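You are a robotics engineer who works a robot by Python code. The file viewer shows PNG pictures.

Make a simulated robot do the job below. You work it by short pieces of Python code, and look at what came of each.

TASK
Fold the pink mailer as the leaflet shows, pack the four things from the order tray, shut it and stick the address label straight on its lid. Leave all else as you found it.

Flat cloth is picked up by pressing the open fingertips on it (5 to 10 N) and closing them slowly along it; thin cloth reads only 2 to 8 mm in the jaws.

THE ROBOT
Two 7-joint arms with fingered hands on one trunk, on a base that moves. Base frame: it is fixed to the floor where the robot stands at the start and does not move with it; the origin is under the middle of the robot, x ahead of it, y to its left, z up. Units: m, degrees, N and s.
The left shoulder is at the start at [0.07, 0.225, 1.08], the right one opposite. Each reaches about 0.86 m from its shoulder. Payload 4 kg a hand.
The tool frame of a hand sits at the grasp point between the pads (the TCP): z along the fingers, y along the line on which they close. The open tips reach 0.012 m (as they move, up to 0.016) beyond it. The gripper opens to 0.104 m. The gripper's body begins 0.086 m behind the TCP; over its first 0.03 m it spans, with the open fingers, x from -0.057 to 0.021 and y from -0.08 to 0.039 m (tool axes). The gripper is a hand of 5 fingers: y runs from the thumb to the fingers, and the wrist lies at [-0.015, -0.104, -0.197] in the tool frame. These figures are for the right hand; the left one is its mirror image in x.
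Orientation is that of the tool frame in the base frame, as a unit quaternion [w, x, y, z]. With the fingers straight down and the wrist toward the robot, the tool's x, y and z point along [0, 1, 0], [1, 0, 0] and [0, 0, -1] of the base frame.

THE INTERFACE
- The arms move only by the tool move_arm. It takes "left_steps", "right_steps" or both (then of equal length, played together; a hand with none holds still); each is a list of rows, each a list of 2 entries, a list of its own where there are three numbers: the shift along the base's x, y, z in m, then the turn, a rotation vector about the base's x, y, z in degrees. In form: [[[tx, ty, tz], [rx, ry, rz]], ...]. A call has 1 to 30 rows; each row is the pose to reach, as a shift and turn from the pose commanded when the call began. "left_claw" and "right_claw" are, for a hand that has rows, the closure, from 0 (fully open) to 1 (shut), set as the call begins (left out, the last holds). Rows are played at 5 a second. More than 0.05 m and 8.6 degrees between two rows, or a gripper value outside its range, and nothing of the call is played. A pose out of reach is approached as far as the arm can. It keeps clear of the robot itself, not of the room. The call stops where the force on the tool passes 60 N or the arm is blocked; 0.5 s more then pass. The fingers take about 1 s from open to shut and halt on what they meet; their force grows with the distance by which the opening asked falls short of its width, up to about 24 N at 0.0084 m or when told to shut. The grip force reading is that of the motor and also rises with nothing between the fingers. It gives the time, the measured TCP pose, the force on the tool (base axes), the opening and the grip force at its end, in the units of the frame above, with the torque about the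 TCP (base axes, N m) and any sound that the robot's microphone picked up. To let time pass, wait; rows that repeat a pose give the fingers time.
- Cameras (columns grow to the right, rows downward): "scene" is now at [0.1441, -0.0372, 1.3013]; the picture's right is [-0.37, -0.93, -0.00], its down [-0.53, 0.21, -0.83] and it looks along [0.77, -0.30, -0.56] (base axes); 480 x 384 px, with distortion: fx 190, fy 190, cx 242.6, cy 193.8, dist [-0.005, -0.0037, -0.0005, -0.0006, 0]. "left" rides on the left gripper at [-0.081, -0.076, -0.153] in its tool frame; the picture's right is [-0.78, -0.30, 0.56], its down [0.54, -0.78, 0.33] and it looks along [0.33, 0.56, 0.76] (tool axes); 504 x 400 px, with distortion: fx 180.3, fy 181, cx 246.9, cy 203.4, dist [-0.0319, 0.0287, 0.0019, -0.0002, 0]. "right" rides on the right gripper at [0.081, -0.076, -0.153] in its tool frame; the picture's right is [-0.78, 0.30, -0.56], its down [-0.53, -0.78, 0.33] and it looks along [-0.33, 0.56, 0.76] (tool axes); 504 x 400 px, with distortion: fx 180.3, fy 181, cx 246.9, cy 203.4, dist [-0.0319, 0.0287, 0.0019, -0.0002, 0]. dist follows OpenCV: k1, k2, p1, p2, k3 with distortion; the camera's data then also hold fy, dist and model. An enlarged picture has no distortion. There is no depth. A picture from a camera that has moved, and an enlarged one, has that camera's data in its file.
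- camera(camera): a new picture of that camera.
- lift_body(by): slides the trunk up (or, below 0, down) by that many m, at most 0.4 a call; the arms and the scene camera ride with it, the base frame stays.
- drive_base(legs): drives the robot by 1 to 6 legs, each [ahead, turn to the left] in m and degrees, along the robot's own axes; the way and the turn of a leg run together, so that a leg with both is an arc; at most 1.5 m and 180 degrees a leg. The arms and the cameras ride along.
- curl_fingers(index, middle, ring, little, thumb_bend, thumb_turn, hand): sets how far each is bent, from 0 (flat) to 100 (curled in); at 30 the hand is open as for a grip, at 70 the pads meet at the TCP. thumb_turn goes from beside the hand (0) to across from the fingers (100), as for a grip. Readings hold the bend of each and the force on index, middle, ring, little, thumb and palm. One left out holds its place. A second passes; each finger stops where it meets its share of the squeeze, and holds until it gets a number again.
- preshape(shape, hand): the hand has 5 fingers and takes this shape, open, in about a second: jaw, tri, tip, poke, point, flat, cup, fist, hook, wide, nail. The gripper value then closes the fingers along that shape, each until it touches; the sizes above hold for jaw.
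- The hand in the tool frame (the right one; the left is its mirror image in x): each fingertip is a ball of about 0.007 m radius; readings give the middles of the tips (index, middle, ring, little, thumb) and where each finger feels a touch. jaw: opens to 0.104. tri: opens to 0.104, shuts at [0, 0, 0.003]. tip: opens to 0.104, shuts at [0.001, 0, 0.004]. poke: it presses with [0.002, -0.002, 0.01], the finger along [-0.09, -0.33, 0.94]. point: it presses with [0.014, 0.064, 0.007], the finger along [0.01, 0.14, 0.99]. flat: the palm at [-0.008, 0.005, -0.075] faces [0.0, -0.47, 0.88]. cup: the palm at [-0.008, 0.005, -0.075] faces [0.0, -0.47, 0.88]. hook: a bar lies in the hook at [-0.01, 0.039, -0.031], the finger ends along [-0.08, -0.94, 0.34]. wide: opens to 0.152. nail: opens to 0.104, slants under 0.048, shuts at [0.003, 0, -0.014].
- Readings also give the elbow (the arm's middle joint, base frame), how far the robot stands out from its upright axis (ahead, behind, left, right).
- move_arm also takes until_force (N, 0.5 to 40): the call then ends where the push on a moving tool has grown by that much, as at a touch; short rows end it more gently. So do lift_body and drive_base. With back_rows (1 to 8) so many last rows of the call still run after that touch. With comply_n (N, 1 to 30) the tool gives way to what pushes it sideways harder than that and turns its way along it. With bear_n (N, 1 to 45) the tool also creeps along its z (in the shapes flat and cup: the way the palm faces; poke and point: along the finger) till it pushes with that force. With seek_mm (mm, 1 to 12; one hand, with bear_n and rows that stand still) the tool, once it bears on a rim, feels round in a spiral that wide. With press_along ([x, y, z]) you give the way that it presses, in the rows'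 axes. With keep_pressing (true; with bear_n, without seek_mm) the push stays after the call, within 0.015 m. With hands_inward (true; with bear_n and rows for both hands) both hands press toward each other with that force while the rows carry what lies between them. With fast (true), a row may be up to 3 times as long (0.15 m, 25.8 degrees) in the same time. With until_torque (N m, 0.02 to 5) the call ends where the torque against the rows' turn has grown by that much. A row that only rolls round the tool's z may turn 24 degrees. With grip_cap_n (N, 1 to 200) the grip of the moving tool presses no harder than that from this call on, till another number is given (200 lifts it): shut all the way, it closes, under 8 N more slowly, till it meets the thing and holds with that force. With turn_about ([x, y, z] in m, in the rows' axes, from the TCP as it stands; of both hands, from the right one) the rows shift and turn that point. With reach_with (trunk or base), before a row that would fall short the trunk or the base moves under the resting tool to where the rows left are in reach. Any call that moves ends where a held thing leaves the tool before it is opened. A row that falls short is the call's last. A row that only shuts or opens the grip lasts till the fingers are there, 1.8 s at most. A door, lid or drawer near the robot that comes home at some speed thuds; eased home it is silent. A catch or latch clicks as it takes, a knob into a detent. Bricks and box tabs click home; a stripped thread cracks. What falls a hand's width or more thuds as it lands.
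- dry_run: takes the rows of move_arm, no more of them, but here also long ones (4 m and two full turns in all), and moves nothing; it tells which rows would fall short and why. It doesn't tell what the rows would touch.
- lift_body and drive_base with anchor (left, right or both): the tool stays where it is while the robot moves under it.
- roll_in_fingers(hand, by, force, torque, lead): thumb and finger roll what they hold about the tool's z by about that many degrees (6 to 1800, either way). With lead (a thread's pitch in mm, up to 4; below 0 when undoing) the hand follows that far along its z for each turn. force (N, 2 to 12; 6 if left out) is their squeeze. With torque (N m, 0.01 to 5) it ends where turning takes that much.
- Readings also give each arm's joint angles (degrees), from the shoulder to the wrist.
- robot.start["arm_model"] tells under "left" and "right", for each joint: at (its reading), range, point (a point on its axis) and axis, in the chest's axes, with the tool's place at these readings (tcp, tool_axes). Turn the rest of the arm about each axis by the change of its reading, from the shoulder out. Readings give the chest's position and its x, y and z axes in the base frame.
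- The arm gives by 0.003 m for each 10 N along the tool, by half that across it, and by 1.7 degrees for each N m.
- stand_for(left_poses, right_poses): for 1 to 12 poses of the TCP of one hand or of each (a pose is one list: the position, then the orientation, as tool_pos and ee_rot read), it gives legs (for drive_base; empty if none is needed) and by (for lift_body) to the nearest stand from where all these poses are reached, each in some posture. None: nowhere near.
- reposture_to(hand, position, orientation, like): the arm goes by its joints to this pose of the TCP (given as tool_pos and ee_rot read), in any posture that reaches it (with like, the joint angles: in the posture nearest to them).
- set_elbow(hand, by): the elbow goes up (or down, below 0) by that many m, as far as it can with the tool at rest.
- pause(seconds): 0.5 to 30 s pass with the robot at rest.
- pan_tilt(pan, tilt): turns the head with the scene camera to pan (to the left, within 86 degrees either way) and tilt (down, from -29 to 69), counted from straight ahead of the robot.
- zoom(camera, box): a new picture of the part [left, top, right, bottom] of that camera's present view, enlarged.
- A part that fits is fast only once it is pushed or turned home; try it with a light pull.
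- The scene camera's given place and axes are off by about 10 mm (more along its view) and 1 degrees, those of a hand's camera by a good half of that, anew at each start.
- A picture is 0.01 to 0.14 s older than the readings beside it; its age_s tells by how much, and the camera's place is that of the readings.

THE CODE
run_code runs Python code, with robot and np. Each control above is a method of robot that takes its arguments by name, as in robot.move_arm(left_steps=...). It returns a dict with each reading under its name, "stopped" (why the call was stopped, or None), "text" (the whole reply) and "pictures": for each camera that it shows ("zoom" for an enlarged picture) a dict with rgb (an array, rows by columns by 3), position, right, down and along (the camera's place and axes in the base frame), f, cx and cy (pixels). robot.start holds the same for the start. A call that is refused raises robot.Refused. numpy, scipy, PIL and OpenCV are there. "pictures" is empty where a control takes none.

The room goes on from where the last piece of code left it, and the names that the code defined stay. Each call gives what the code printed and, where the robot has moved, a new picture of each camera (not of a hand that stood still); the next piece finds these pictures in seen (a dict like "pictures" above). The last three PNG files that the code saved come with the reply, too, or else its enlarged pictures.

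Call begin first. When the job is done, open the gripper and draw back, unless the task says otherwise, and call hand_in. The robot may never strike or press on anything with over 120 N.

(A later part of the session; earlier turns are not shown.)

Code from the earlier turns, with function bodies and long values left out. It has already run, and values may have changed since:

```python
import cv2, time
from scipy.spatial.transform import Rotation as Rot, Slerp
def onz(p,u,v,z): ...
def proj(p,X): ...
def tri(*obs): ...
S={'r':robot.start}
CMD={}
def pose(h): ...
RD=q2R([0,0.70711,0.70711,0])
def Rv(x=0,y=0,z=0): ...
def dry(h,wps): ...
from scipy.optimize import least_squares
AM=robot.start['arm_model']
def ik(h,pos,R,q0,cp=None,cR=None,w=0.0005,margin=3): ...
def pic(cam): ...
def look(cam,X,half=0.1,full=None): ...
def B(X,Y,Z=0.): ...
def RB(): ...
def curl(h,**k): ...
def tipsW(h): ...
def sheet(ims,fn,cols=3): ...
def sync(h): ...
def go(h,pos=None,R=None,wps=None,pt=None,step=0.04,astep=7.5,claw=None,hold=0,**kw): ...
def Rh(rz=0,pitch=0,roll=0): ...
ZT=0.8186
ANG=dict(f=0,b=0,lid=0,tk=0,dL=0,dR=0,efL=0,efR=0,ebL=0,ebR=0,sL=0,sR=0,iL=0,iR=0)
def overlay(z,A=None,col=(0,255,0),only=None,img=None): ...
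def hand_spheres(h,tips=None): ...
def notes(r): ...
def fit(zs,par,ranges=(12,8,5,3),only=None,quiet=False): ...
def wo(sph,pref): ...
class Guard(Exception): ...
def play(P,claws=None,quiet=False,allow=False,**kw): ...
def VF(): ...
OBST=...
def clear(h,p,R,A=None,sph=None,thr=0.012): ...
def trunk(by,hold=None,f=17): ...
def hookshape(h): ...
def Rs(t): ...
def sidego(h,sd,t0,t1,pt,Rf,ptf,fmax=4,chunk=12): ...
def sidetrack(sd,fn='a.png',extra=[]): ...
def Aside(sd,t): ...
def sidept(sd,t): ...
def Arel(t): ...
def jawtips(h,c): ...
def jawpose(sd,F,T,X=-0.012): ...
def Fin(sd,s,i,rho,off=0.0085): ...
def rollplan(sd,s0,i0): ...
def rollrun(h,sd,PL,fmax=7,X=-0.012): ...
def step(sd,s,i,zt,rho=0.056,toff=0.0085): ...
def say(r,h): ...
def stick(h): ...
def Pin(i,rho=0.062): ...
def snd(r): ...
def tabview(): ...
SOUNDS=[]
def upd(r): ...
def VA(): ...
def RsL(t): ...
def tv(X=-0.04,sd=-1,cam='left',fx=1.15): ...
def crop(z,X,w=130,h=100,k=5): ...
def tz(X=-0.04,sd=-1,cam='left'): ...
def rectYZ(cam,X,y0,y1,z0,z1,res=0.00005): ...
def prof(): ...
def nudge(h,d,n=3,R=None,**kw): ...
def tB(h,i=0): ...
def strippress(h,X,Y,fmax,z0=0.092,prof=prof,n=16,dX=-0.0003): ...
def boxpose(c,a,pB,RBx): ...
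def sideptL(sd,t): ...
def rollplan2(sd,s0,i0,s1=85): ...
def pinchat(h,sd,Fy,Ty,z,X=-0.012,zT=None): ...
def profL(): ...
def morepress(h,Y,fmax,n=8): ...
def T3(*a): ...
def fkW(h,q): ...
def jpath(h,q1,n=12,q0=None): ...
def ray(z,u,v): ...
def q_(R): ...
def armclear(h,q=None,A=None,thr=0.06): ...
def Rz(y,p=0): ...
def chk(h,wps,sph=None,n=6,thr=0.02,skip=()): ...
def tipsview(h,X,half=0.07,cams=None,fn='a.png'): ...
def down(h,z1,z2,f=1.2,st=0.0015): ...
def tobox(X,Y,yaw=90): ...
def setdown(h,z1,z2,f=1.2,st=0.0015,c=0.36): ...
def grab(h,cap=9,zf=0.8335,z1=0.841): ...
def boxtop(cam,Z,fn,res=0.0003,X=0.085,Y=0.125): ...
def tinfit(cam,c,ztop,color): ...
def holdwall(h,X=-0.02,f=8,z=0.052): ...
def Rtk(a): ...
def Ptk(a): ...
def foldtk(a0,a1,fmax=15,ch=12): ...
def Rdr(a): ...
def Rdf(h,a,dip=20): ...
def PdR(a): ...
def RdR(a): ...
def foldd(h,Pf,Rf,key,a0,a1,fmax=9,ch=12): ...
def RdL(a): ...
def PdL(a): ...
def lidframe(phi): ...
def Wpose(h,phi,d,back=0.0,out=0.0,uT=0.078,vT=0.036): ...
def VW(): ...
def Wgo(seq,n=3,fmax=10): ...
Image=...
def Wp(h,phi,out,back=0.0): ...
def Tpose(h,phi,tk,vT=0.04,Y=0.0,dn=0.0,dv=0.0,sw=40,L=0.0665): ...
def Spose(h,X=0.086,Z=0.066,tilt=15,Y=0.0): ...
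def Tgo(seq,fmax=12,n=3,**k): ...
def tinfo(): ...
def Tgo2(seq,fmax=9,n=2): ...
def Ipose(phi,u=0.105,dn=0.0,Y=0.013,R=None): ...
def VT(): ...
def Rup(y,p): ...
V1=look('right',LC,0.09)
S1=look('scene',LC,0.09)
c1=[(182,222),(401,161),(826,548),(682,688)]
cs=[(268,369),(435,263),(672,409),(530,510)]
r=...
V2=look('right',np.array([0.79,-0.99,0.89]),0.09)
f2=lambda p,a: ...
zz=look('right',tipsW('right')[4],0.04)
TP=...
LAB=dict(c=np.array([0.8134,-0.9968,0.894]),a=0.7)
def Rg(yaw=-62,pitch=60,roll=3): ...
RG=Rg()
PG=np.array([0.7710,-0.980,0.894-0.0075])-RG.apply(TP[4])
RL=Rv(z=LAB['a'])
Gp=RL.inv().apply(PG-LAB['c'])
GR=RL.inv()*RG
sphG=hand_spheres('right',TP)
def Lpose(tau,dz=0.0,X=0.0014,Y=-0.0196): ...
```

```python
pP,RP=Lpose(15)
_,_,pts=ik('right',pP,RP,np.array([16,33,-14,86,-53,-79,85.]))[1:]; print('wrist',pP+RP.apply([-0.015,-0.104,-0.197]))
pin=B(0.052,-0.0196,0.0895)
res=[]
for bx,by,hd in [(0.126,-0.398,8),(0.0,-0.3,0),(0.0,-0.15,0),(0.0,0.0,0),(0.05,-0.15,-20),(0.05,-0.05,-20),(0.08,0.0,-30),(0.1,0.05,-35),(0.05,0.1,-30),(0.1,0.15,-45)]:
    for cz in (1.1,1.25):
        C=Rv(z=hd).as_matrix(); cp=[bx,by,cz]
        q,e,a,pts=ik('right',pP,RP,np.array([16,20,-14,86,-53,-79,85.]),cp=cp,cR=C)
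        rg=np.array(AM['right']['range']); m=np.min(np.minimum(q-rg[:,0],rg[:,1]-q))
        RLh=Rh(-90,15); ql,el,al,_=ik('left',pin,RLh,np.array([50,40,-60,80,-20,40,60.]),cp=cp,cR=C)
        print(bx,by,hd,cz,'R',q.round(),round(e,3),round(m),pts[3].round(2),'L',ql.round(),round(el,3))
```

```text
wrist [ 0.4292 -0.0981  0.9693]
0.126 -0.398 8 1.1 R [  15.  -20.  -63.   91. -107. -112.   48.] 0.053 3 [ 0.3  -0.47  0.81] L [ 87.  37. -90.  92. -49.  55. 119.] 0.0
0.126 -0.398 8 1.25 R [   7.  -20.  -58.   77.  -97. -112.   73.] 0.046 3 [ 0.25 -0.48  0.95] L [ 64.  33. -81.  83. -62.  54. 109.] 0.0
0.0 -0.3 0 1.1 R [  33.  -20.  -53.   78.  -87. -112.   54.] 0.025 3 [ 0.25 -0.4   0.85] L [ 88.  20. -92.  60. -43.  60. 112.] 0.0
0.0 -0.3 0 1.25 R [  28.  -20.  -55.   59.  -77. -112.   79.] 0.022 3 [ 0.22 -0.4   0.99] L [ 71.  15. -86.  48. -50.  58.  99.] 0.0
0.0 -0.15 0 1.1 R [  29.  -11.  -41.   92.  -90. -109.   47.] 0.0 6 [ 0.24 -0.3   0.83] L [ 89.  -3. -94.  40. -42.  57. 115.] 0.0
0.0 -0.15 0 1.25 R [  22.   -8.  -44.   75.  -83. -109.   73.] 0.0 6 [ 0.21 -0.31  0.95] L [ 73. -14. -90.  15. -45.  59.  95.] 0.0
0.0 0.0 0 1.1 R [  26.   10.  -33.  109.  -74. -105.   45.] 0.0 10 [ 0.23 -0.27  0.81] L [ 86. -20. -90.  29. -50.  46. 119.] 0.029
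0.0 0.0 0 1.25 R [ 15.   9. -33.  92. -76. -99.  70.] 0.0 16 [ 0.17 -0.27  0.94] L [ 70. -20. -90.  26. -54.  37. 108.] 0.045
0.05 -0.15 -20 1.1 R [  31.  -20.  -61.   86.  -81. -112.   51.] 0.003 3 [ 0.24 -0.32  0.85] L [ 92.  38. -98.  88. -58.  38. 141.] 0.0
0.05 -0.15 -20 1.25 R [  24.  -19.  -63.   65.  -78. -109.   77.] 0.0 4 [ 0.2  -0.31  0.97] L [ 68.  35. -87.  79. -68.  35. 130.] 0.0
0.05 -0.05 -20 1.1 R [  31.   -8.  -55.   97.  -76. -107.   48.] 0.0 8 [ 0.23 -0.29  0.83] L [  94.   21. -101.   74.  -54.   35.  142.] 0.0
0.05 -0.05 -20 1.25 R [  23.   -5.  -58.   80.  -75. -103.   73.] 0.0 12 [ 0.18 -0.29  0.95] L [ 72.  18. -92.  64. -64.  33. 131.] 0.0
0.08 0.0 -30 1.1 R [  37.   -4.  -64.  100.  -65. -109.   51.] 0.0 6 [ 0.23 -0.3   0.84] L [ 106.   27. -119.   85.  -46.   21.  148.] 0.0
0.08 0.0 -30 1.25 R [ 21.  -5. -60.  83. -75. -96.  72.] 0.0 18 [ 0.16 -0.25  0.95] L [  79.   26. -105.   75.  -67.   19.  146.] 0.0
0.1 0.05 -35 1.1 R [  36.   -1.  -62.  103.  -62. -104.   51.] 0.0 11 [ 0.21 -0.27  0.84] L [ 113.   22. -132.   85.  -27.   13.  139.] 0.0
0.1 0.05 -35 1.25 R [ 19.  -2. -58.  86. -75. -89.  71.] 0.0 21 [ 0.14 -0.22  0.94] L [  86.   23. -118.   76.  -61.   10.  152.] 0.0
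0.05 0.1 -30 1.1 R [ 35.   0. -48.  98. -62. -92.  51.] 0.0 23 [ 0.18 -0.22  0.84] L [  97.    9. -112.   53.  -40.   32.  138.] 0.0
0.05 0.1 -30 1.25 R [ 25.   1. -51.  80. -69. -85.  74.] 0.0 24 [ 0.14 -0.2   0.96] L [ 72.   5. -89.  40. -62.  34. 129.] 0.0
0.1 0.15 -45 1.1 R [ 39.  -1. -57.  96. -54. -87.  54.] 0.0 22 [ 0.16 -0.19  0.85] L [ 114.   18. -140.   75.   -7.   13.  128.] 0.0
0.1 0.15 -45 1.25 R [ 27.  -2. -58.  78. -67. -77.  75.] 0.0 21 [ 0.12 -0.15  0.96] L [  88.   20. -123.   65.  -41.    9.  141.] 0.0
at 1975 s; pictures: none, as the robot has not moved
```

```python
RG=Rg(-63,60,3); PG=np.array([0.7710,-0.980,0.894-0.0075])-RG.apply(TP[4]); dirG=Rv(z=-63).apply([1,0,0])
curl('right',thumb_bend=44); sync('right')
OBST['printer']=([0.787,-1.06,0.8186],[0.9,-0.93,0.894])
wG=[(PG-0.07*dirG+[0.005,0,0.025],RG),(PG-0.04*dirG+[0,0,0.008],RG),(PG+[0,0,0.007],RG)]
chk('right',wG,thr=0.03); dry('right',wG)
try:
    r=go('right',wps=wG[:2],step=0.012,hold=3,until_force=6)
    print(r['right_joint angles'],r['right_elbow'],tipsW('right').round(4))
except Guard as e: print('G',e)
V3=look('right',np.array([0.77,-0.97,0.89]),0.06); S3=look('scene',np.array([0.77,-0.97,0.89]),0.09)
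def mark(z,P,col=(255,0,0)):
    im=np.array(z['rgb']).copy()
    for u,v in proj(z,np.array(P)): cv2.drawMarker(im,(int(round(u)),int(round(v))),col,cv2.MARKER_CROSS,9,1)
    return im
def lcorn(c=None,R=None):
    c=LAB['c'] if c is None else c; R=R or Rv(z=LAB['a']); return c+R.apply([[0.0567,0.038,0],[0.0567,-0.038,0],[-0.0567,-0.038,0],[-0.0567,0.038,0]])
sheet([mark(z,np.r_[lcorn(),tipsW('right')[[0,1,4]]]) for z in (V3,S3)],'a.png',2)
```

```text
right [75.0, 75.0, 54.0, 54.0, 48.0, 100.0] [[0.0049, -0.0022, -0.003], [-0.011, -0.003, -0.004], [-0.0278, 0.028, 0.0003], [-0.0418, 0.0311, -0.0119], [-0.0015, -0.0409, 0.003]] [0.1, 0.0, 0.0, 0.0, 0.1, 0.1]
[ 0.745 -0.923  0.926] [ 13.  34. -15.  76. -63. -76. 102.] {'leaf5': (24, 'palm'), 'leaf4': (24, 'palm'), 'gusset': (18, 'lit1')}
[ 0.754 -0.95   0.909] [ 15.  35. -15.  68. -63. -72. 107.] {'leaf4': (27, 'palm'), 'gusset': (10, 'lit0'), 'printer': (17, 'idx2'), 'tray': (24, 'th1')}
[ 0.772 -0.985  0.908] [ 20.  36. -16.  59. -64. -67. 112.] {'tray': (26, 'th1'), 'printer': (2, 'idx2'), 'gusset': (4, 'palm'), 'arm_leaf2': (41, 'fore'), 'arm_leaf3': (41, 'fore'), 'arm_leaf1': (49, 'fore')}
every row is in reach
right fingertips at the last pose, as now bent (base frame): [[0.776, -0.978, 0.906], [0.762, -0.984, 0.906], [0.753, -1.01, 0.93], [0.736, -1.009, 0.937], [0.765, -0.968, 0.87]]
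t1981 | r tcpB [ 0.2211 -0.6506  0.0893] idxB [ 0.223  -0.6436  0.0875] F [ 0.   0.1 -0.1] ff [0.1, 0.1, 0.1, 0.0, 0.0, 0.0] w 0.0239 
[15.3, 34.3, -14.8, 67.4, -64.1, -71.9, 107.7] [0.3394, -0.7771, 0.9916] [[ 0.7574 -0.9411  0.9061]
 [ 0.7433 -0.9487  0.9067]
 [ 0.736  -0.9741  0.9304]
 [ 0.719  -0.9728  0.9384]
 [ 0.7476 -0.9319  0.871 ]]
at 1981 s; pictures: scene, right, a.png
```

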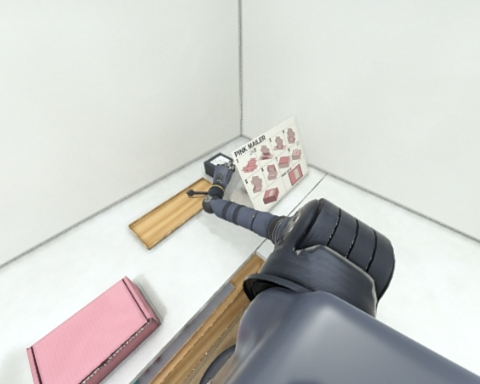

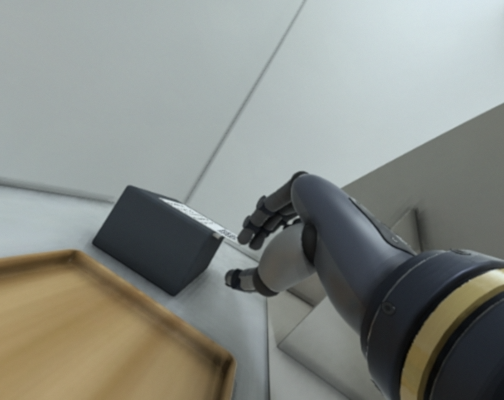

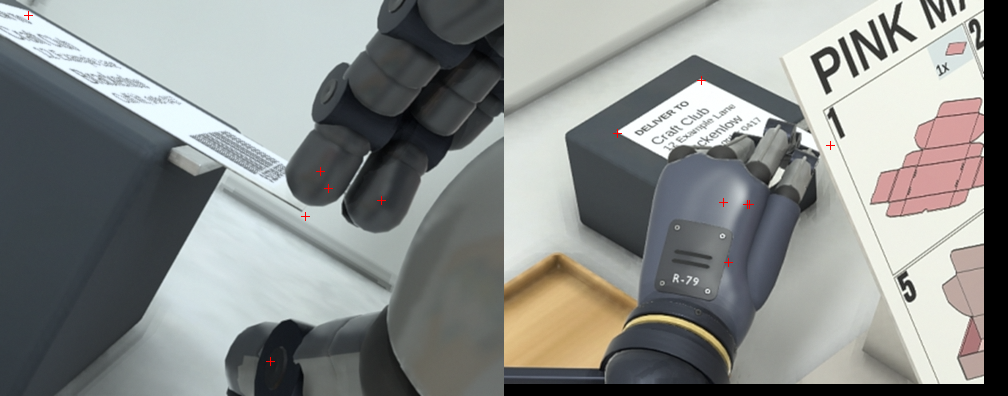

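```python
try:
    r=go('right',PG+[0,0,0.008],RG,step=0.006,hold=3,until_force=4)
    print(tipsW('right')[[0,1,4]].round(4))
    r=go('right',PG+[0,0,0.0035],RG,step=0.002,hold=3,until_force=4)
    print(tipsW('right')[[0,1,4]].round(4))
    r=curl('right',thumb_bend=56); print(tipsW('right')[[0,1,4]].round(4))
except Guard as e: print('G',e)
V3=look('right',np.array([0.775,-0.975,0.89]),0.04)
sheet([cv2.resize(mark(V3,np.r_[lcorn(),tipsW('right')[[0,1,4]]]),None,fx=1.5,fy=1.5)],'g.png',1)
```

```text
t1983 | r tcpB [ 0.2403 -0.6873  0.0895] idxB [ 0.2422 -0.6802  0.0877] F [-0.2 -0.4 -0. ] ff [0.0, 0.0, 0.0, 0.0, 0.0, 0.0] w 0.0239 
[[ 0.7749 -0.9786  0.9063]
 [ 0.7607 -0.9861  0.9069]
 [ 0.7652 -0.9694  0.8712]]
t1984 | r tcpB [ 0.2408 -0.6867  0.0871] idxB [ 0.2427 -0.6796  0.0853] F [ 0.  -0.2  0. ] ff [0.1, 0.1, 0.1, 0.0, 0.1, 0.0] w 0.0239 
[[ 0.7754 -0.978   0.9039]
 [ 0.7612 -0.9855  0.9045]
 [ 0.7657 -0.9688  0.8688]]
right [75.0, 75.0, 54.0, 54.0, 56.0, 100.0] [[0.005, -0.0044, -0.0035], [-0.011, -0.003, -0.004], [-0.0278, 0.028, 0.0003], [-0.0418, 0.0311, -0.0119], [0.0006, -0.026, 0.0023]] [0.0, 0.1, 0.0, 0.1, 0.0, 0.0]
[[ 0.7753 -0.9781  0.9039]
 [ 0.7611 -0.9856  0.9045]
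 [ 0.7699 -0.9744  0.8821]]
at 1985 s; pictures: scene, right, g.png
```

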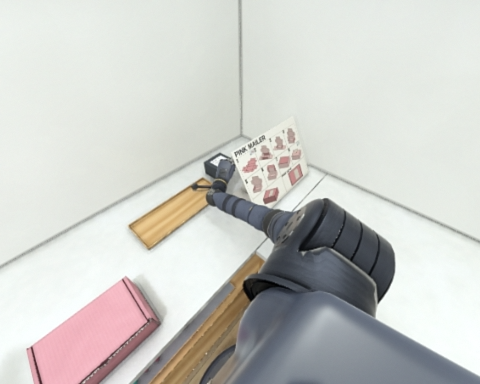

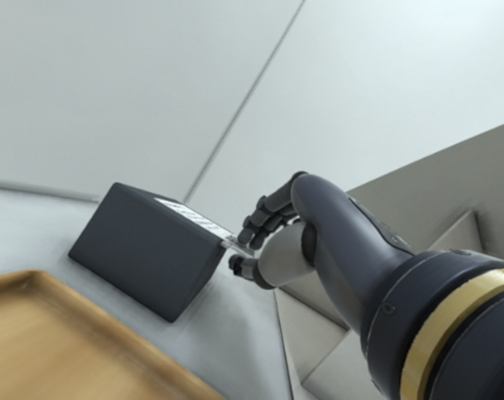

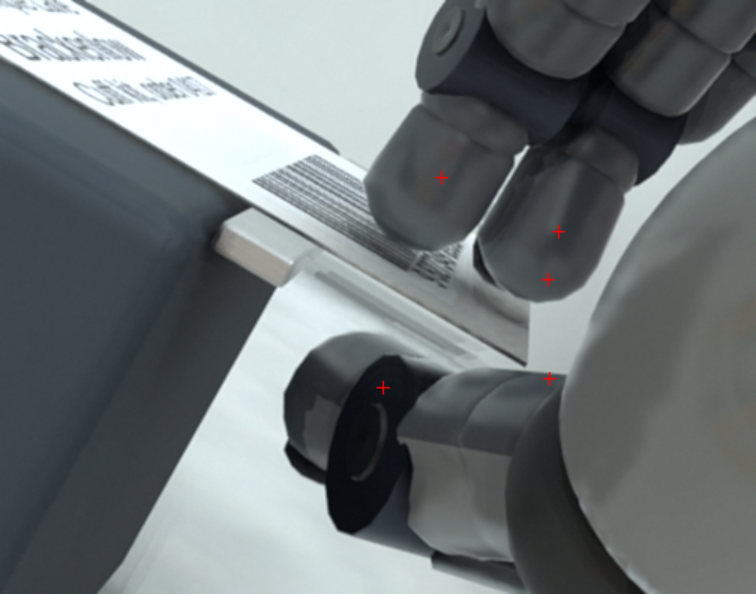

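```python
try:
    r=go('right',PG+[0.0018,0,0.001],RG,step=0.002,hold=3,until_force=4)
    for b in (62,66,69):
        r=curl('right',thumb_bend=b); print(tipsW('right')[[0,1,4]].round(4),r['right_contact_force'],r['right_gripper_force'])
        if r['right_finger forces'][4]>4: break
except Guard as e: print('G',e)
V3=look('right',np.array([0.79,-0.975,0.89]),0.06)
sheet([cv2.resize(mark(V3,np.r_[lcorn(),tipsW('right')[[0,1,4]]]),None,fx=1.5,fy=1.5)],'g.png',1)
```

```text
t1987 STOP stopped in row 5 (right hand): the force on the tool changed by as much as was asked; the commanded pose now lies on the row's line, as far along as the tool got | r tcpB [ 0.2419 -0.6865  0.0858] idxB [ 0.2432 -0.6801  0.0847] F [-0.4 -0.5  2.8] ff [0.1, 1.4, 0.0, 0.0, 0.1, 0.1] w 0.0094 
   >> right_touch: [-, [-0.0137, -0.0086, -0.0003], -, -, -]
right [75.0, 75.0, 54.0, 54.0, 64.0, 100.0] [[0.0063, -0.0026, -0.003], [-0.0111, -0.0025, -0.0041], [-0.0278, 0.028, 0.0003], [-0.0418, 0.0311, -0.0119], [-0.0007, -0.0188, 0.0034]] [1.0, 1.7, 0.1, 0.1, 2.1, 0.0]
[[ 0.7781 -0.9789  0.9037]
 [ 0.7622 -0.986   0.9034]
 [ 0.7715 -0.9793  0.8861]] [-0.4, -0.1, 0.2] 2.3
right [75.0, 75.0, 54.0, 54.0, 65.0, 100.0] [[0.0051, -0.0032, -0.0028], [-0.0098, -0.0018, -0.0054], [-0.0278, 0.028, 0.0003], [-0.0418, 0.0311, -0.0119], [-0.0001, -0.0148, 0.0039]] [2.2, 3.5, 0.0, 0.0, 3.8, 0.0]
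[[ 0.7767 -0.9795  0.9034]
 [ 0.7627 -0.985   0.9051]
 [ 0.7728 -0.9815  0.8897]] [0.4, -0.8, 2.7] 5.2
right [74.0, 74.0, 54.0, 54.0, 71.0, 100.0] [[0.0027, -0.0005, -0.0009], [-0.0112, 0.0005, -0.0035], [-0.0278, 0.028, 0.0003], [-0.0418, 0.0311, -0.0119], [-0.0004, -0.0109, 0.0039]] [14.1, 11.0, 0.1, 0.0, 18.5, 0.0]
[[ 0.7762 -0.9828  0.9077]
 [ 0.763  -0.9876  0.909 ]
 [ 0.7736 -0.9831  0.8961]] [0.4, 2.9, 7.1] 21.9
at 1991 s; pictures: scene, right, g.png
```

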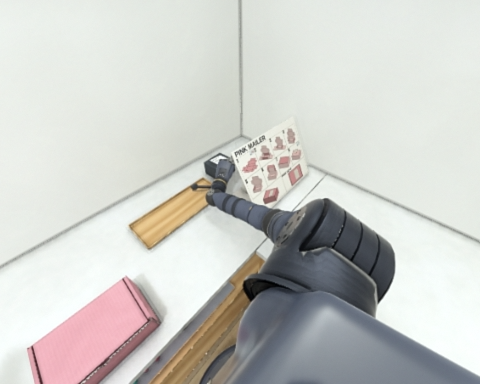

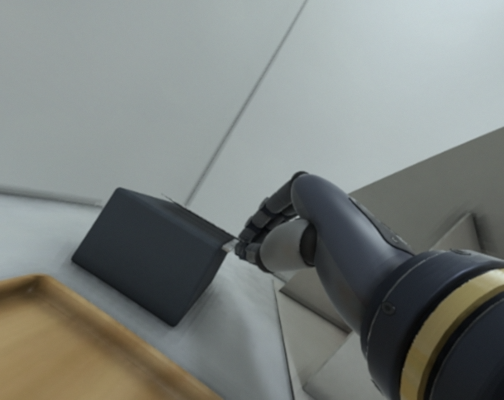

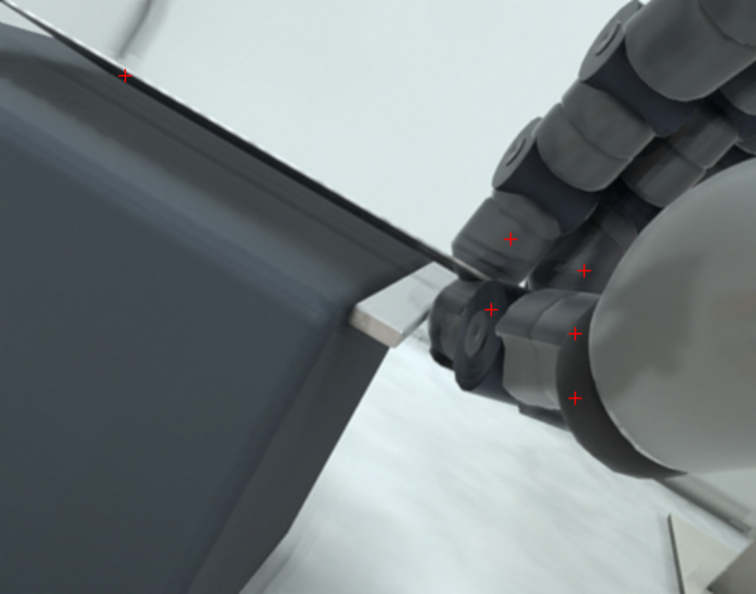

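```python
try:
    for dz in (0.004,0.008,0.015,0.03):
        r=go('right',CMD['right'][0]+[0,0,dz],CMD['right'][1],step=0.004,hold=3,quiet=True)
        print(dz,r['right_mean force'],r['right_finger forces'],r['right_fingertips'][0],r['right_fingertips'][1],r['right_fingertips'][4])
        if r['right_mean force'][2]<-8: break
except Guard as e: print('G',e)
cL=tipsW('right')[4]+[0.04,-0.015,0.0]
V4=look('right',cL,0.09); S4=look('scene',cL,0.10)
sheet([np.array(V4['rgb']),np.array(S4['rgb'])],'g.png',2); print(SOUNDS[-2:])
```

```text
0.004 [0.5, 1.85, 4.56] [13.7, 7.9, 0.0, 0.0, 17.1, 0.0] [0.0027, -0.0005, -0.0009] [-0.0108, 0.0, -0.0037] [-0.0004, -0.0109, 0.0039]
0.008 [0.7, -0.05, 1.72] [11.0, 6.6, 0.1, 0.1, 15.6, 0.0] [0.0027, -0.0005, -0.0009] [-0.0111, -0.0009, -0.0038] [-0.0004, -0.0109, 0.0039]
0.015 [-0.23, 0.18, 0.2] [9.6, 5.1, 0.0, 0.1, 14.7, 0.0] [0.0027, -0.0005, -0.0009] [-0.0118, -0.0026, -0.0054] [-0.0004, -0.0109, 0.0039]
0.03 [-0.02, -0.23, -0.12] [9.4, 5.2, 0.1, 0.0, 14.7, 0.1] [0.0027, -0.0005, -0.0009] [-0.0118, -0.0026, -0.0054] [-0.0004, -0.0109, 0.0039]
[(1306.0, 'heard: click, click, click, click, click, click'), (1310.7, 'heard: click, click')]
at 1997 s; pictures: scene, right, g.png
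```

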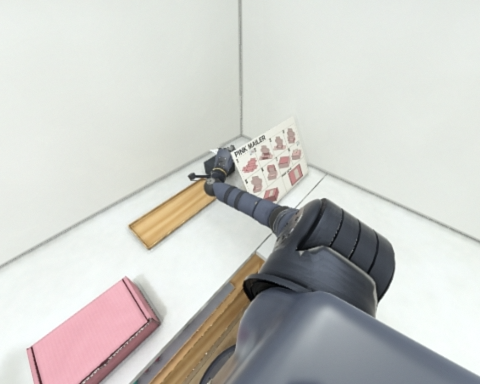

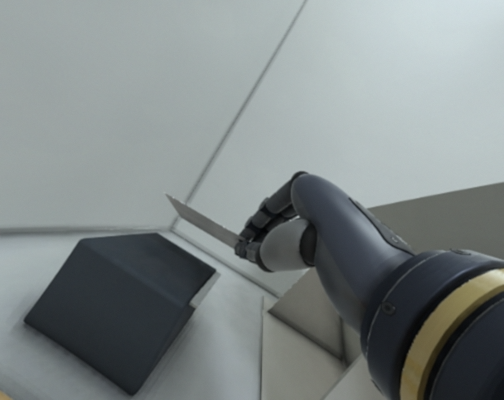

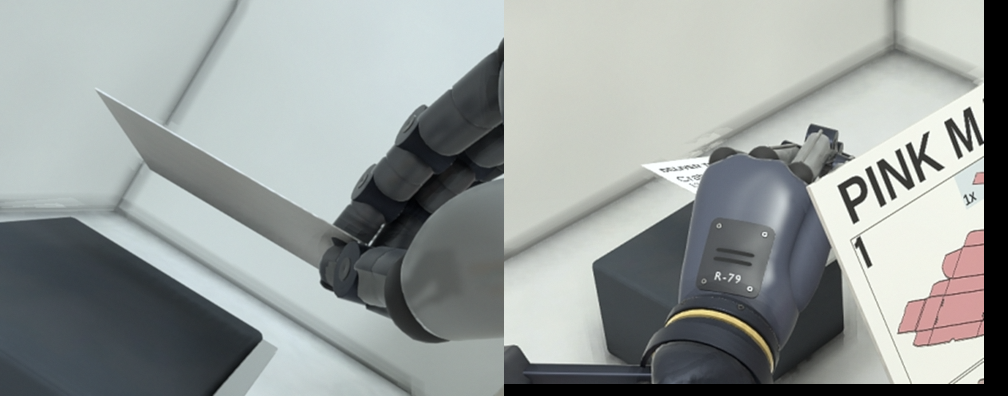

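```python
wc=[(np.array([0.775,-0.88,0.99]),RG),(np.array([0.75,-0.76,1.01]),Rg(-55,55,0)),(np.array([0.72,-0.62,1.02]),Rg(-35,50,0)),(np.array([0.72,-0.50,1.02]),Rg(-10,50,0))]
chk('right',wc,thr=0.03); dry('right',wc)
```

```text
[ 0.775 -0.88   0.99 ] [ 19.  31. -15.  81. -62. -79.  90.] {'leaf4': (28, 'cuff'), 'leaf5': (25, 'palm'), 'gusset': (22, 'palm')}
[ 0.75 -0.76  1.01] [ 17.  26. -20. 100. -60. -86.  75.] {}
[ 0.72 -0.62  1.02] [ 13.  22. -30. 115. -56. -84.  65.] {}
[ 0.72 -0.5   1.02] [ 15.  23. -38. 119. -48. -70.  64.] {}
every row is in reach
right fingertips at the last pose, as now bent (base frame): [[0.719, -0.498, 1.019], [0.712, -0.511, 1.02], [0.733, -0.531, 1.041], [0.723, -0.544, 1.051], [0.716, -0.501, 1.009]]
at 1997 s; pictures: scene
```

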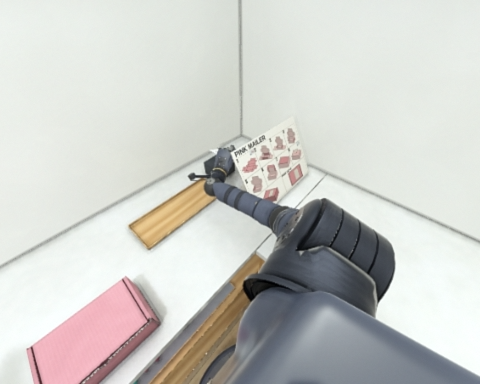

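```python
try:
    r=go('right',wps=wc,step=0.02,astep=5,hold=3); print(r['right_joint angles'],r['right_finger forces'])
except Guard as e: print('G',e)
upd(robot.pan_tilt(pan=-15,tilt=45))
cL=tipsW('right')[4]+[0.04,0.025,0.0]
V4=look('right',cL,0.09); S4=look('scene',cL,0.10); L4=look('left',cL,0.10)
Image.fromarray(cv2.resize(np.array(V4['rgb']),None,fx=2,fy=2)).save('v1.png')
Image.fromarray(cv2.resize(np.array(S4['rgb']),None,fx=2,fy=2)).save('s1.png')
Image.fromarray(cv2.resize(np.array(L4['rgb']),None,fx=2,fy=2)).save('l1.png')
```

```text
t2003 | r tcpB [ 0.1648 -0.205   0.2005] idxB [ 0.1641 -0.2022  0.2007] F [0.1 0.7 0. ] ff [9.3, 5.6, 0.0, 0.0, 14.7, 0.1] w 0.0000 
   >> right_touch: [[0.0037, -0.006, 0.0004], [-0.01, -0.0058, -0.0022], -, -, [-0.0014, -0.0063, 0.0028]]
[14.5, 22.7, -38.2, 118.4, -48.2, -69.2, 63.9] [9.3, 5.6, 0.0, 0.0, 14.7, 0.1]
at 2004 s; pictures: scene, right, v1.png, s1.png, l1.png
```

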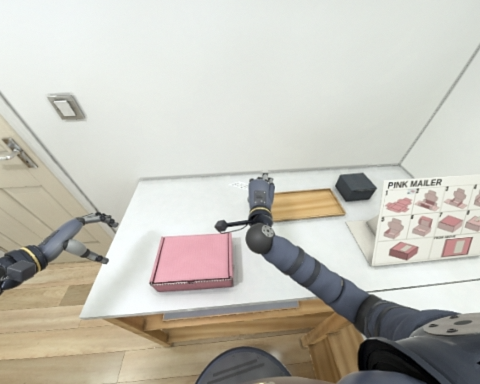

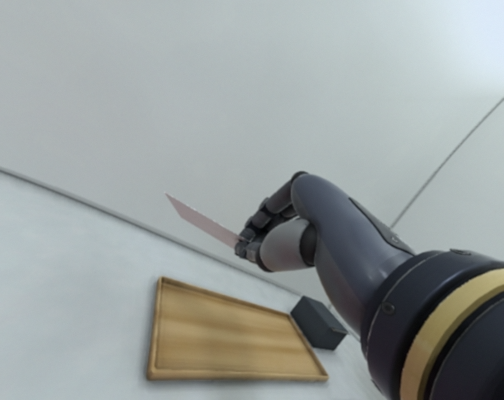

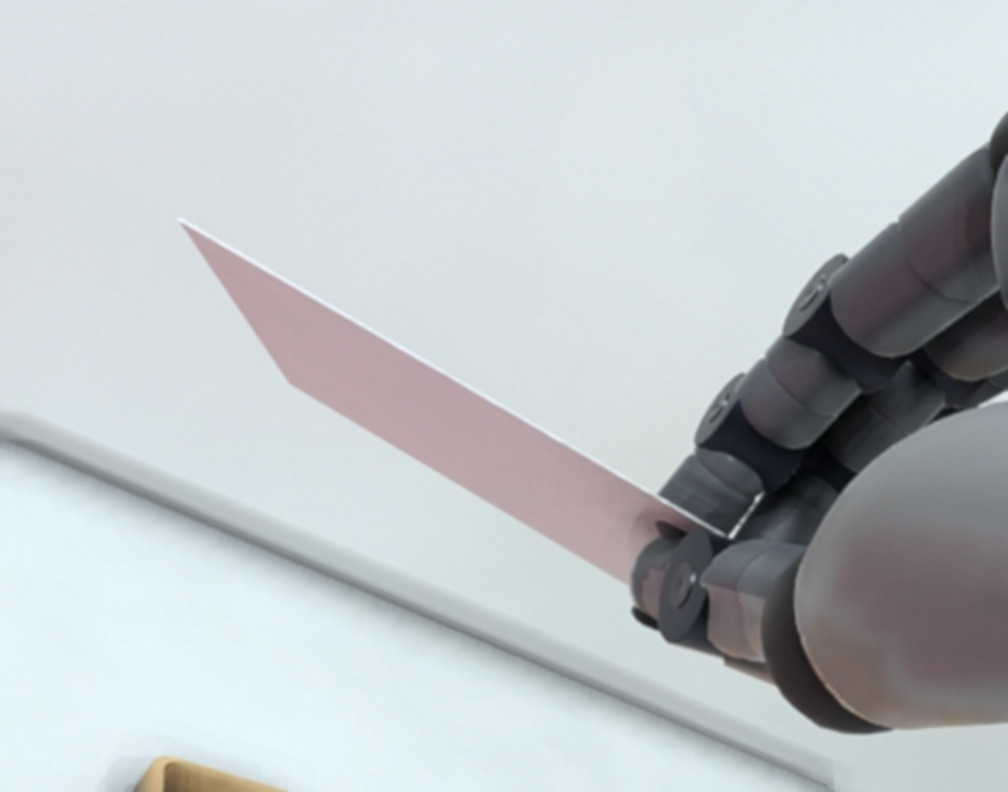

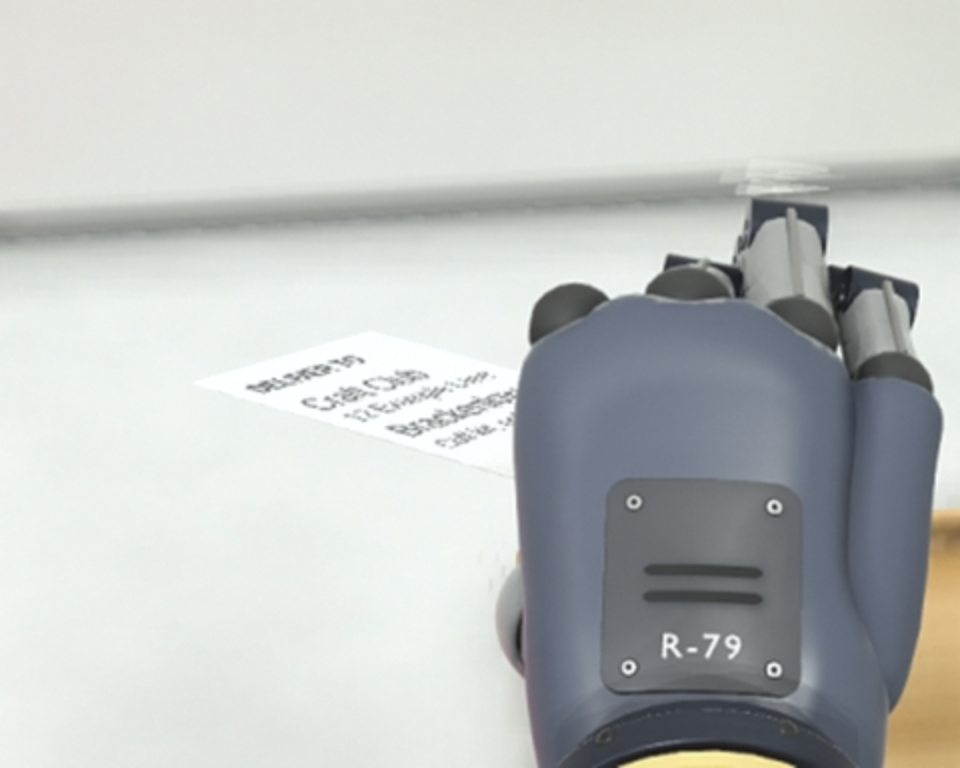

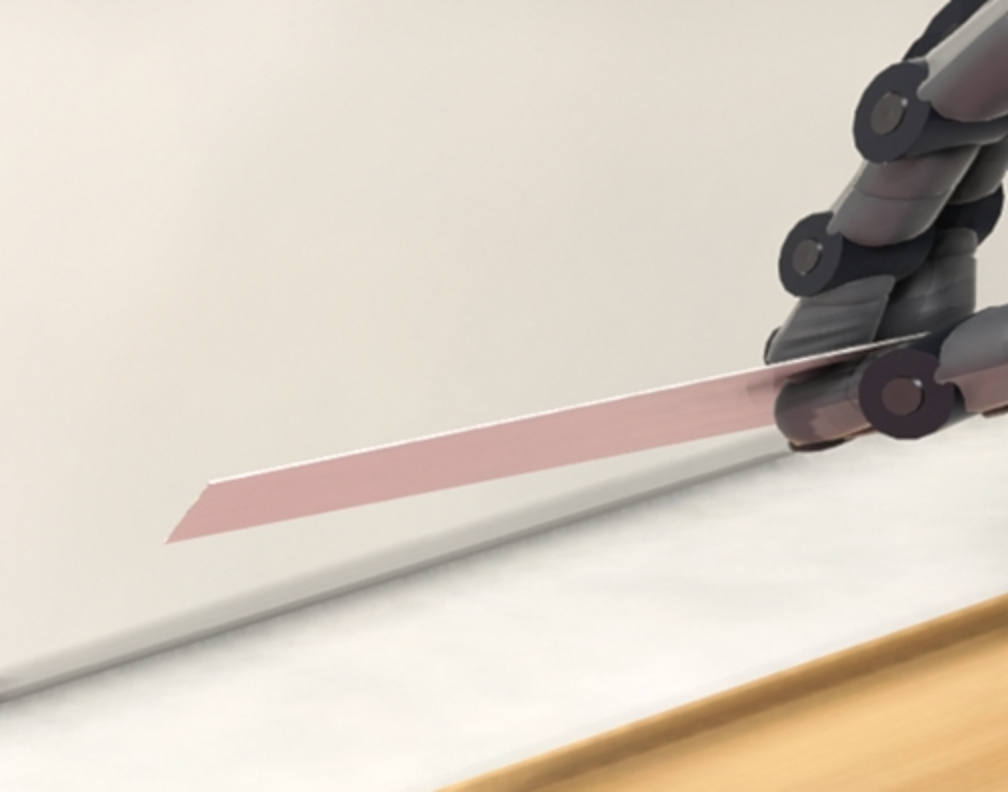

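```python
pH,RH=pose('right')
def fitlabel(obs,c0,R0,wts=None):
    def f(x):
        C=lcorn(c0+x[:3],Rot.from_rotvec(x[3:])*R0); res=[]
        for z,i,(u,v) in obs:
            o,w=ray(z,u/2-.25,v/2-.25); d=C[i]-o; res.append((d-w*(d@w))*1000)
        return np.concatenate(res)
    s=least_squares(f,np.zeros(6)); print('res mm',np.linalg.norm(s.fun.reshape(-1,3),axis=1).round(1))
    return c0+s.x[:3],Rot.from_rotvec(s.x[3:])*R0
Rl0=RH*GR.inv(); c0=pH-Rl0.apply(Gp)
cl,Rl=fitlabel([(V4,0,(179,219)),(V4,1,(290,383)),(V4,3,(731,538)),(S4,0,(192,383)),(S4,1,(373,331)),(L4,0,(209,483)),(L4,1,(164,543)),(L4,3,(930,335))],c0,Rl0)
print('change',(Rl0.inv()*Rl).as_euler('xyz',degrees=True).round(1))
GR=Rl.inv()*RH; Gp=Rl.inv().apply(pH-cl)
print('tips in label frame',(Rl.inv().apply(tipsW('right')-cl)).round(4))
sphG=hand_spheres('right')
for tau in (10,14,18,22,26): 
    p,R=Lpose(tau); print(tau,p.round(3),'wrist',(p+R.apply([-0.015,-0.104,-0.197])).round(3),clear('right',p,R,sph=sphG,thr=0.02))
```

```text
res mm [2.8 0.6 5.1 1.7 1.5 4.7 1.7 3.2]
change [19.8  0.9 -2.8]
tips in label frame [[-0.0437  0.0261  0.0073]
 [-0.0587  0.0231  0.0078]
 [-0.0638  0.0062  0.038 ]
 [-0.0809  0.0093  0.0452]
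 [-0.0462  0.0218 -0.0035]]
10 [ 0.524 -0.282  0.925] wrist [ 0.399 -0.1    0.89 ] {'f': (1, 'th0+'), 'efL': (15, 'palm-'), 'lid': (-2, 'th0-'), 'tk': (-2, 'th0+'), 'sL': (15, 'palm+'), 'iL': (18, 'palm+')}
14 [ 0.526 -0.282  0.932] wrist [ 0.399 -0.1    0.907] {'f': (9, 'th0+'), 'lid': (7, 'th0-'), 'tk': (7, 'th0+')}
18 [ 0.529 -0.282  0.939] wrist [ 0.4   -0.1    0.923] {'f': (18, 'th0+'), 'lid': (16, 'th0-'), 'tk': (16, 'th0+')}
22 [ 0.532 -0.282  0.945] wrist [ 0.402 -0.1    0.939] {}
26 [ 0.535 -0.282  0.951] wrist [ 0.406 -0.1    0.955] {}
at 2004 s; pictures: none, as the robot has not moved
```

```python
pP,RP=Lpose(16)
for bx,by,hd in [(0.05,0.0,-25),(0.05,0.08,-30),(0.02,0.08,-25),(0.05,0.12,-35),(0.02,0.14,-30),(0.08,0.16,-40)]:
    for cz in (1.12,1.2,1.25):
        C=Rv(z=hd).as_matrix(); cp=[bx,by,cz]
        q,e,a,pts=ik('right',pP,RP,np.array([20,10,-40,86,-60,-79,75.]),cp=cp,cR=C)
        rg=np.array(AM['right']['range']); m=np.min(np.minimum(q-rg[:,0],rg[:,1]-q))
        RLh=Rh(-70,25); ql,el,al,_=ik('left',pin,RLh,np.array([50,40,-60,80,-20,40,60.]),cp=cp,cR=C)
        print(bx,by,hd,cz,'R',q.round(),round(e,3),round(m),pts[3].round(2),'L',ql.round(),round(el,3))
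upd(robot.pan_tilt(pan=75,tilt=35)); p=pic('scene'); Image.fromarray(cv2.resize(p['rgb'],None,fx=2,fy=2)).save('b.png'); PLEFT=p
```

```text
0.05 0.0 -25 1.12 R [ 28.   1. -61.  97. -80. -92.  50.] 0.0 23 [ 0.17 -0.29  0.83] L [ 100.   23. -118.   88.   34.  -12.   73.] 0.0
0.05 0.0 -25 1.2 R [ 21.   0. -60.  86. -87. -89.  63.] 0.0 23 [ 0.14 -0.27  0.9 ] L [  85.   23. -110.   83.   24.  -13.   69.] 0.0
0.05 0.0 -25 1.25 R [ 19.  -1. -60.  77. -89. -89.  71.] 0.0 22 [ 0.14 -0.26  0.94] L [  76.   22. -107.   77.   17.  -11.   70.] 0.0
0.05 0.08 -30 1.12 R [ 28.   5. -55.  97. -77. -81.  53.] 0.0 28 [ 0.13 -0.24  0.83] L [  96.   18. -114.   78.   45.  -15.   61.] 0.0
0.05 0.08 -30 1.2 R [ 24.   5. -58.  86. -82. -81.  66.] 0.0 28 [ 0.12 -0.23  0.9 ] L [  83.   17. -109.   73.   30.  -14.   66.] 0.0
0.05 0.08 -30 1.25 R [ 23.   3. -58.  77. -85. -81.  75.] 0.0 26 [ 0.12 -0.22  0.95] L [  76.   16. -106.   67.   22.  -11.   68.] 0.0
0.02 0.08 -25 1.12 R [ 29.   6. -52.  95. -76. -82.  53.] 0.0 29 [ 0.14 -0.25  0.84] L [  97.    8. -119.   64.   87.   -7.   24.] 0.0
0.02 0.08 -25 1.2 R [ 26.   6. -54.  84. -80. -82.  67.] 0.0 29 [ 0.12 -0.24  0.91] L [  89.    5. -123.   58.   16.   -1.   92.] 0.0
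0.02 0.08 -25 1.25 R [ 25.   5. -56.  75. -82. -83.  76.] 0.0 28 [ 0.12 -0.23  0.96] L [  80.    4. -118.   51.    9.    1.   91.] 0.0
0.05 0.12 -35 1.12 R [ 31.   4. -55.  93. -74. -76.  55.] 0.0 27 [ 0.12 -0.21  0.84] L [  95.   19. -112.   75.   46.  -17.   60.] 0.0
0.05 0.12 -35 1.2 R [ 27.   4. -58.  82. -80. -76.  69.] 0.0 27 [ 0.11 -0.2   0.91] L [  81.   19. -105.   70.   34.  -16.   60.] 0.0
0.05 0.12 -35 1.25 R [ 26.   2. -58.  73. -84. -76.  78.] 0.0 25 [ 0.11 -0.19  0.96] L [  75.   16. -104.   64.   24.  -13.   66.] 0.0
0.02 0.14 -30 1.12 R [ 32.   8. -51.  91. -72. -75.  57.] 0.0 31 [ 0.12 -0.21  0.85] L [  94.    6. -116.   55.   93.  -10.   17.] 0.0
0.02 0.14 -30 1.2 R [ 29.   7. -54.  80. -78. -75.  71.] 0.0 30 [ 0.1  -0.2   0.92] L [  89.    0. -127.   48.   15.    1.  101.] 0.0
0.02 0.14 -30 1.25 R [ 29.   6. -56.  70. -80. -76.  80.] 0.0 29 [ 0.11 -0.19  0.97] L [  79.   -1. -121.   39.    5.    3.  101.] 0.0
0.08 0.16 -40 1.12 R [ 31.   7. -55.  95. -71. -71.  57.] 0.0 30 [ 0.11 -0.19  0.84] L [  92.   21. -107.   78.   40.  -24.   64.] 0.0
0.08 0.16 -40 1.2 R [ 27.   6. -57.  84. -79. -70.  70.] 0.0 29 [ 0.1  -0.17  0.91] L [  78.   20. -100.   72.   28.  -23.   63.] 0.0
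0.08 0.16 -40 1.25 R [ 26.   5. -60.  75. -83. -71.  80.] 0.0 28 [ 0.1  -0.17  0.96] L [ 73.  18. -99.  66.  19. -19.  69.] 0.0
at 2006 s; pictures: scene, b.png
```

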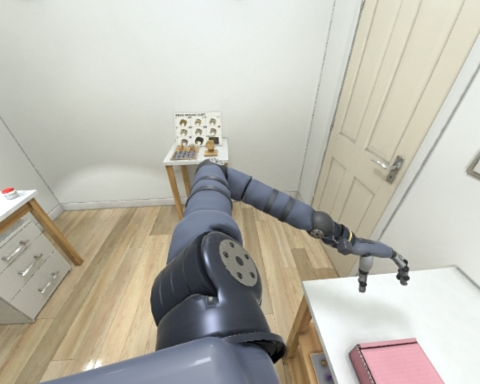

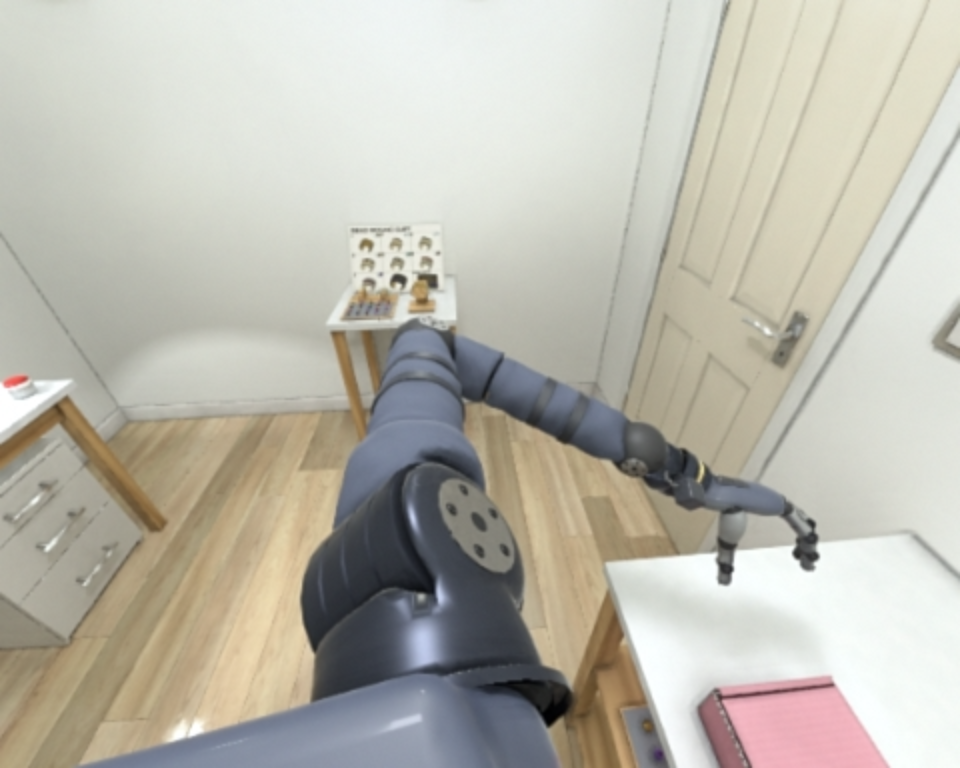

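```python
print(onz(PLEFT,327/2,325/2,0.82),onz(PLEFT,456/2,322/2,0.82),onz(PLEFT,73/2,381/2,0.82),onz(PLEFT,165/2,525/2,0.0),onz(PLEFT,606/2,562/2,ZT))
r=upd(robot.set_elbow(hand='left',by=-0.15)); print(r['left_elbow'],r['left_joint angles'],r['stands out']); sync('left')
upd(robot.pan_tilt(pan=0,tilt=45))
x,y,hd=S['r']['robot x, y, heading']
x1,y1=x-0.12*np.cos(np.radians(hd)),y-0.12*np.sin(np.radians(hd)); tx,ty=0.06,0.05
h1=np.degrees(np.arctan2(ty-y1,tx-x1)); dist=np.hypot(tx-x1,ty-y1); print(h1,dist)
print(CMD['left'][0],CMD['right'][0])
```

```text
[-0.2763  1.1322  0.82  ] [0.2302 1.0974 0.82  ] [-0.9742  0.8205  0.82  ] [-1.123   0.8974  0.    ] [0.4502 0.0595 0.8186]
[0.1266, 0.1071, 1.0714] [-4.8, 56.8, 1.3, 119.9, 76.3, -38.0, 11.7] [0.596, 0.27, 0.581, 0.418]
83.48448903415428 0.4676135806577473
[ 0.5804 -0.082   1.019 ] [ 0.72   -0.5001  1.0196]
at 2010 s; pictures: scene
```

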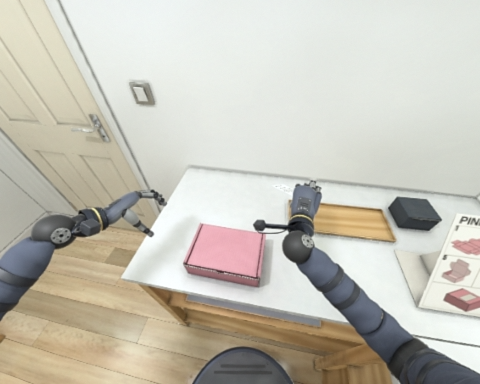

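```python
r=upd(robot.drive_base(legs=[[-0.12,0],[0,float(h1-hd)]])); notes(r); print(r['stopped'],r['robot x, y, heading'],r['right_finger forces'])
x,y,hd=r['robot x, y, heading']; dist=(tx-x)*np.cos(np.radians(hd))+(ty-y)*np.sin(np.radians(hd))
if not r['stopped']:
    r=upd(robot.drive_base(legs=[[float(dist),0],[0,float(-30-hd)]])); notes(r); print(r['stopped'],r['robot x, y, heading'],r['right_finger forces'])
sync('left');sync('right'); print(CMD['left'][0],CMD['right'][0],r['chest position'])
upd(robot.pan_tilt(pan=0,tilt=50))
ANG['dL']=ANG['dR']=88
zs=[look('scene',B(0,0,0.05),0.2),look('left',B(0,0,0.05),0.2)]
sheet([overlay(z) for z in zs],'a.png',2)
```

```text
>> right_touch: [[0.0028, -0.0053, 0.0002], [-0.0102, -0.0073, -0.0019], -, -, [-0.0018, -0.0063, 0.0032]]
None [0.0038, -0.4171, 83.5] [9.1, 5.6, 0.0, 0.0, 14.5, 0.1]
   >> right_touch: [[0.0026, -0.0051, 0.0001], [-0.01, -0.0072, -0.0021], -, -, [-0.0018, -0.0053, 0.003]]
None [0.0567, 0.0557, -31.0] [9.0, 5.4, 0.1, 0.0, 14.3, 0.0]
[0.6117 0.0158 1.0183] [ 0.4576 -0.3976  1.0205] [0.0565, 0.0557, 1.252]
at 2023 s; pictures: scene, right, left, a.png
```

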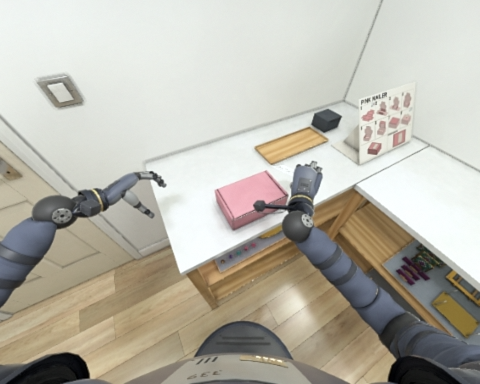

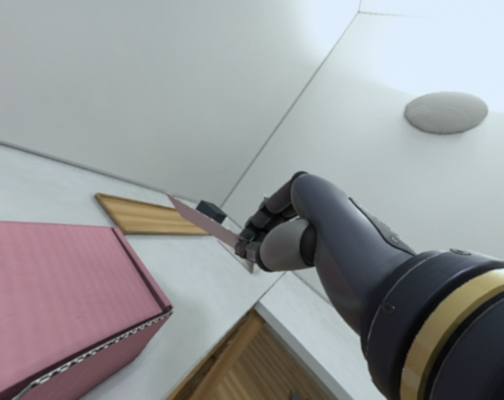

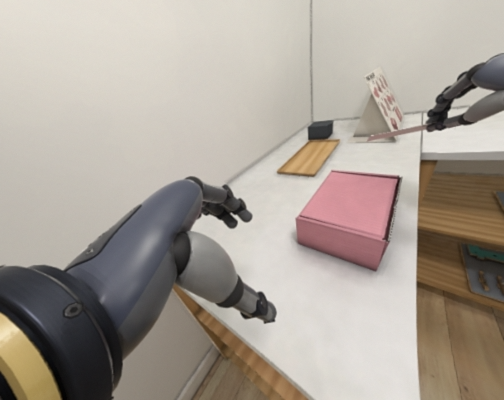

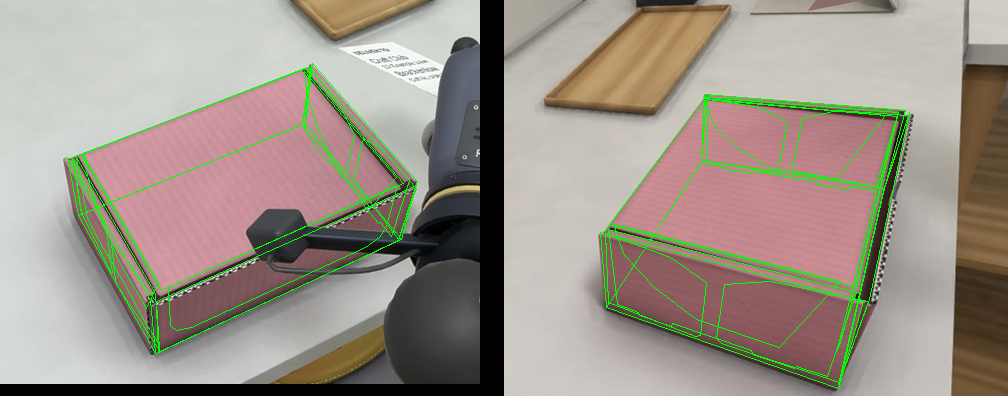

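```python
ANG['f']=86
zs=[look('scene',B(0,0,0.05),0.17),look('left',B(0,0,0.05),0.17),look('right',B(0,-0.03,0.06),0.15)]
fit(zs,['x','y','a','b','lid','f'],ranges=(8,5,3)); sheet([overlay(z) for z in zs],'a.png',3)
pP,RP=Lpose(16,dz=0.04); 
wh=[(np.array([0.50,-0.33,1.02]),Rot.from_rotvec(0.6*(RP*CMD['right'][1].inv()).as_rotvec())*CMD['right'][1]),(Lpose(16,dz=0.07)),(pP,RP)]
chk('right',wh,thr=0.04); dry('right',wh)
```

```text
fit n=576 med=1.11px {'x': 566.0, 'y': -284.8, 'a': -2.5, 'b': 93.2, 'lid': 88.2, 'f': 87.8}
[ 0.5  -0.33  1.02] [ 20.  10. -51. 104. -71. -76.  61.] {}
[ 0.528 -0.279  1.005] [ 23.   2. -58.  89. -83. -81.  62.] {}
[ 0.528 -0.279  0.975] [ 22.   2. -59.  84. -85. -82.  67.] {}
every row is in reach
right fingertips at the last pose, as now bent (base frame): [[0.53, -0.277, 0.973], [0.516, -0.28, 0.977], [0.518, -0.297, 1.008], [0.504, -0.293, 1.02], [0.524, -0.282, 0.964]]
at 2023 s; pictures: scene, a.png
```

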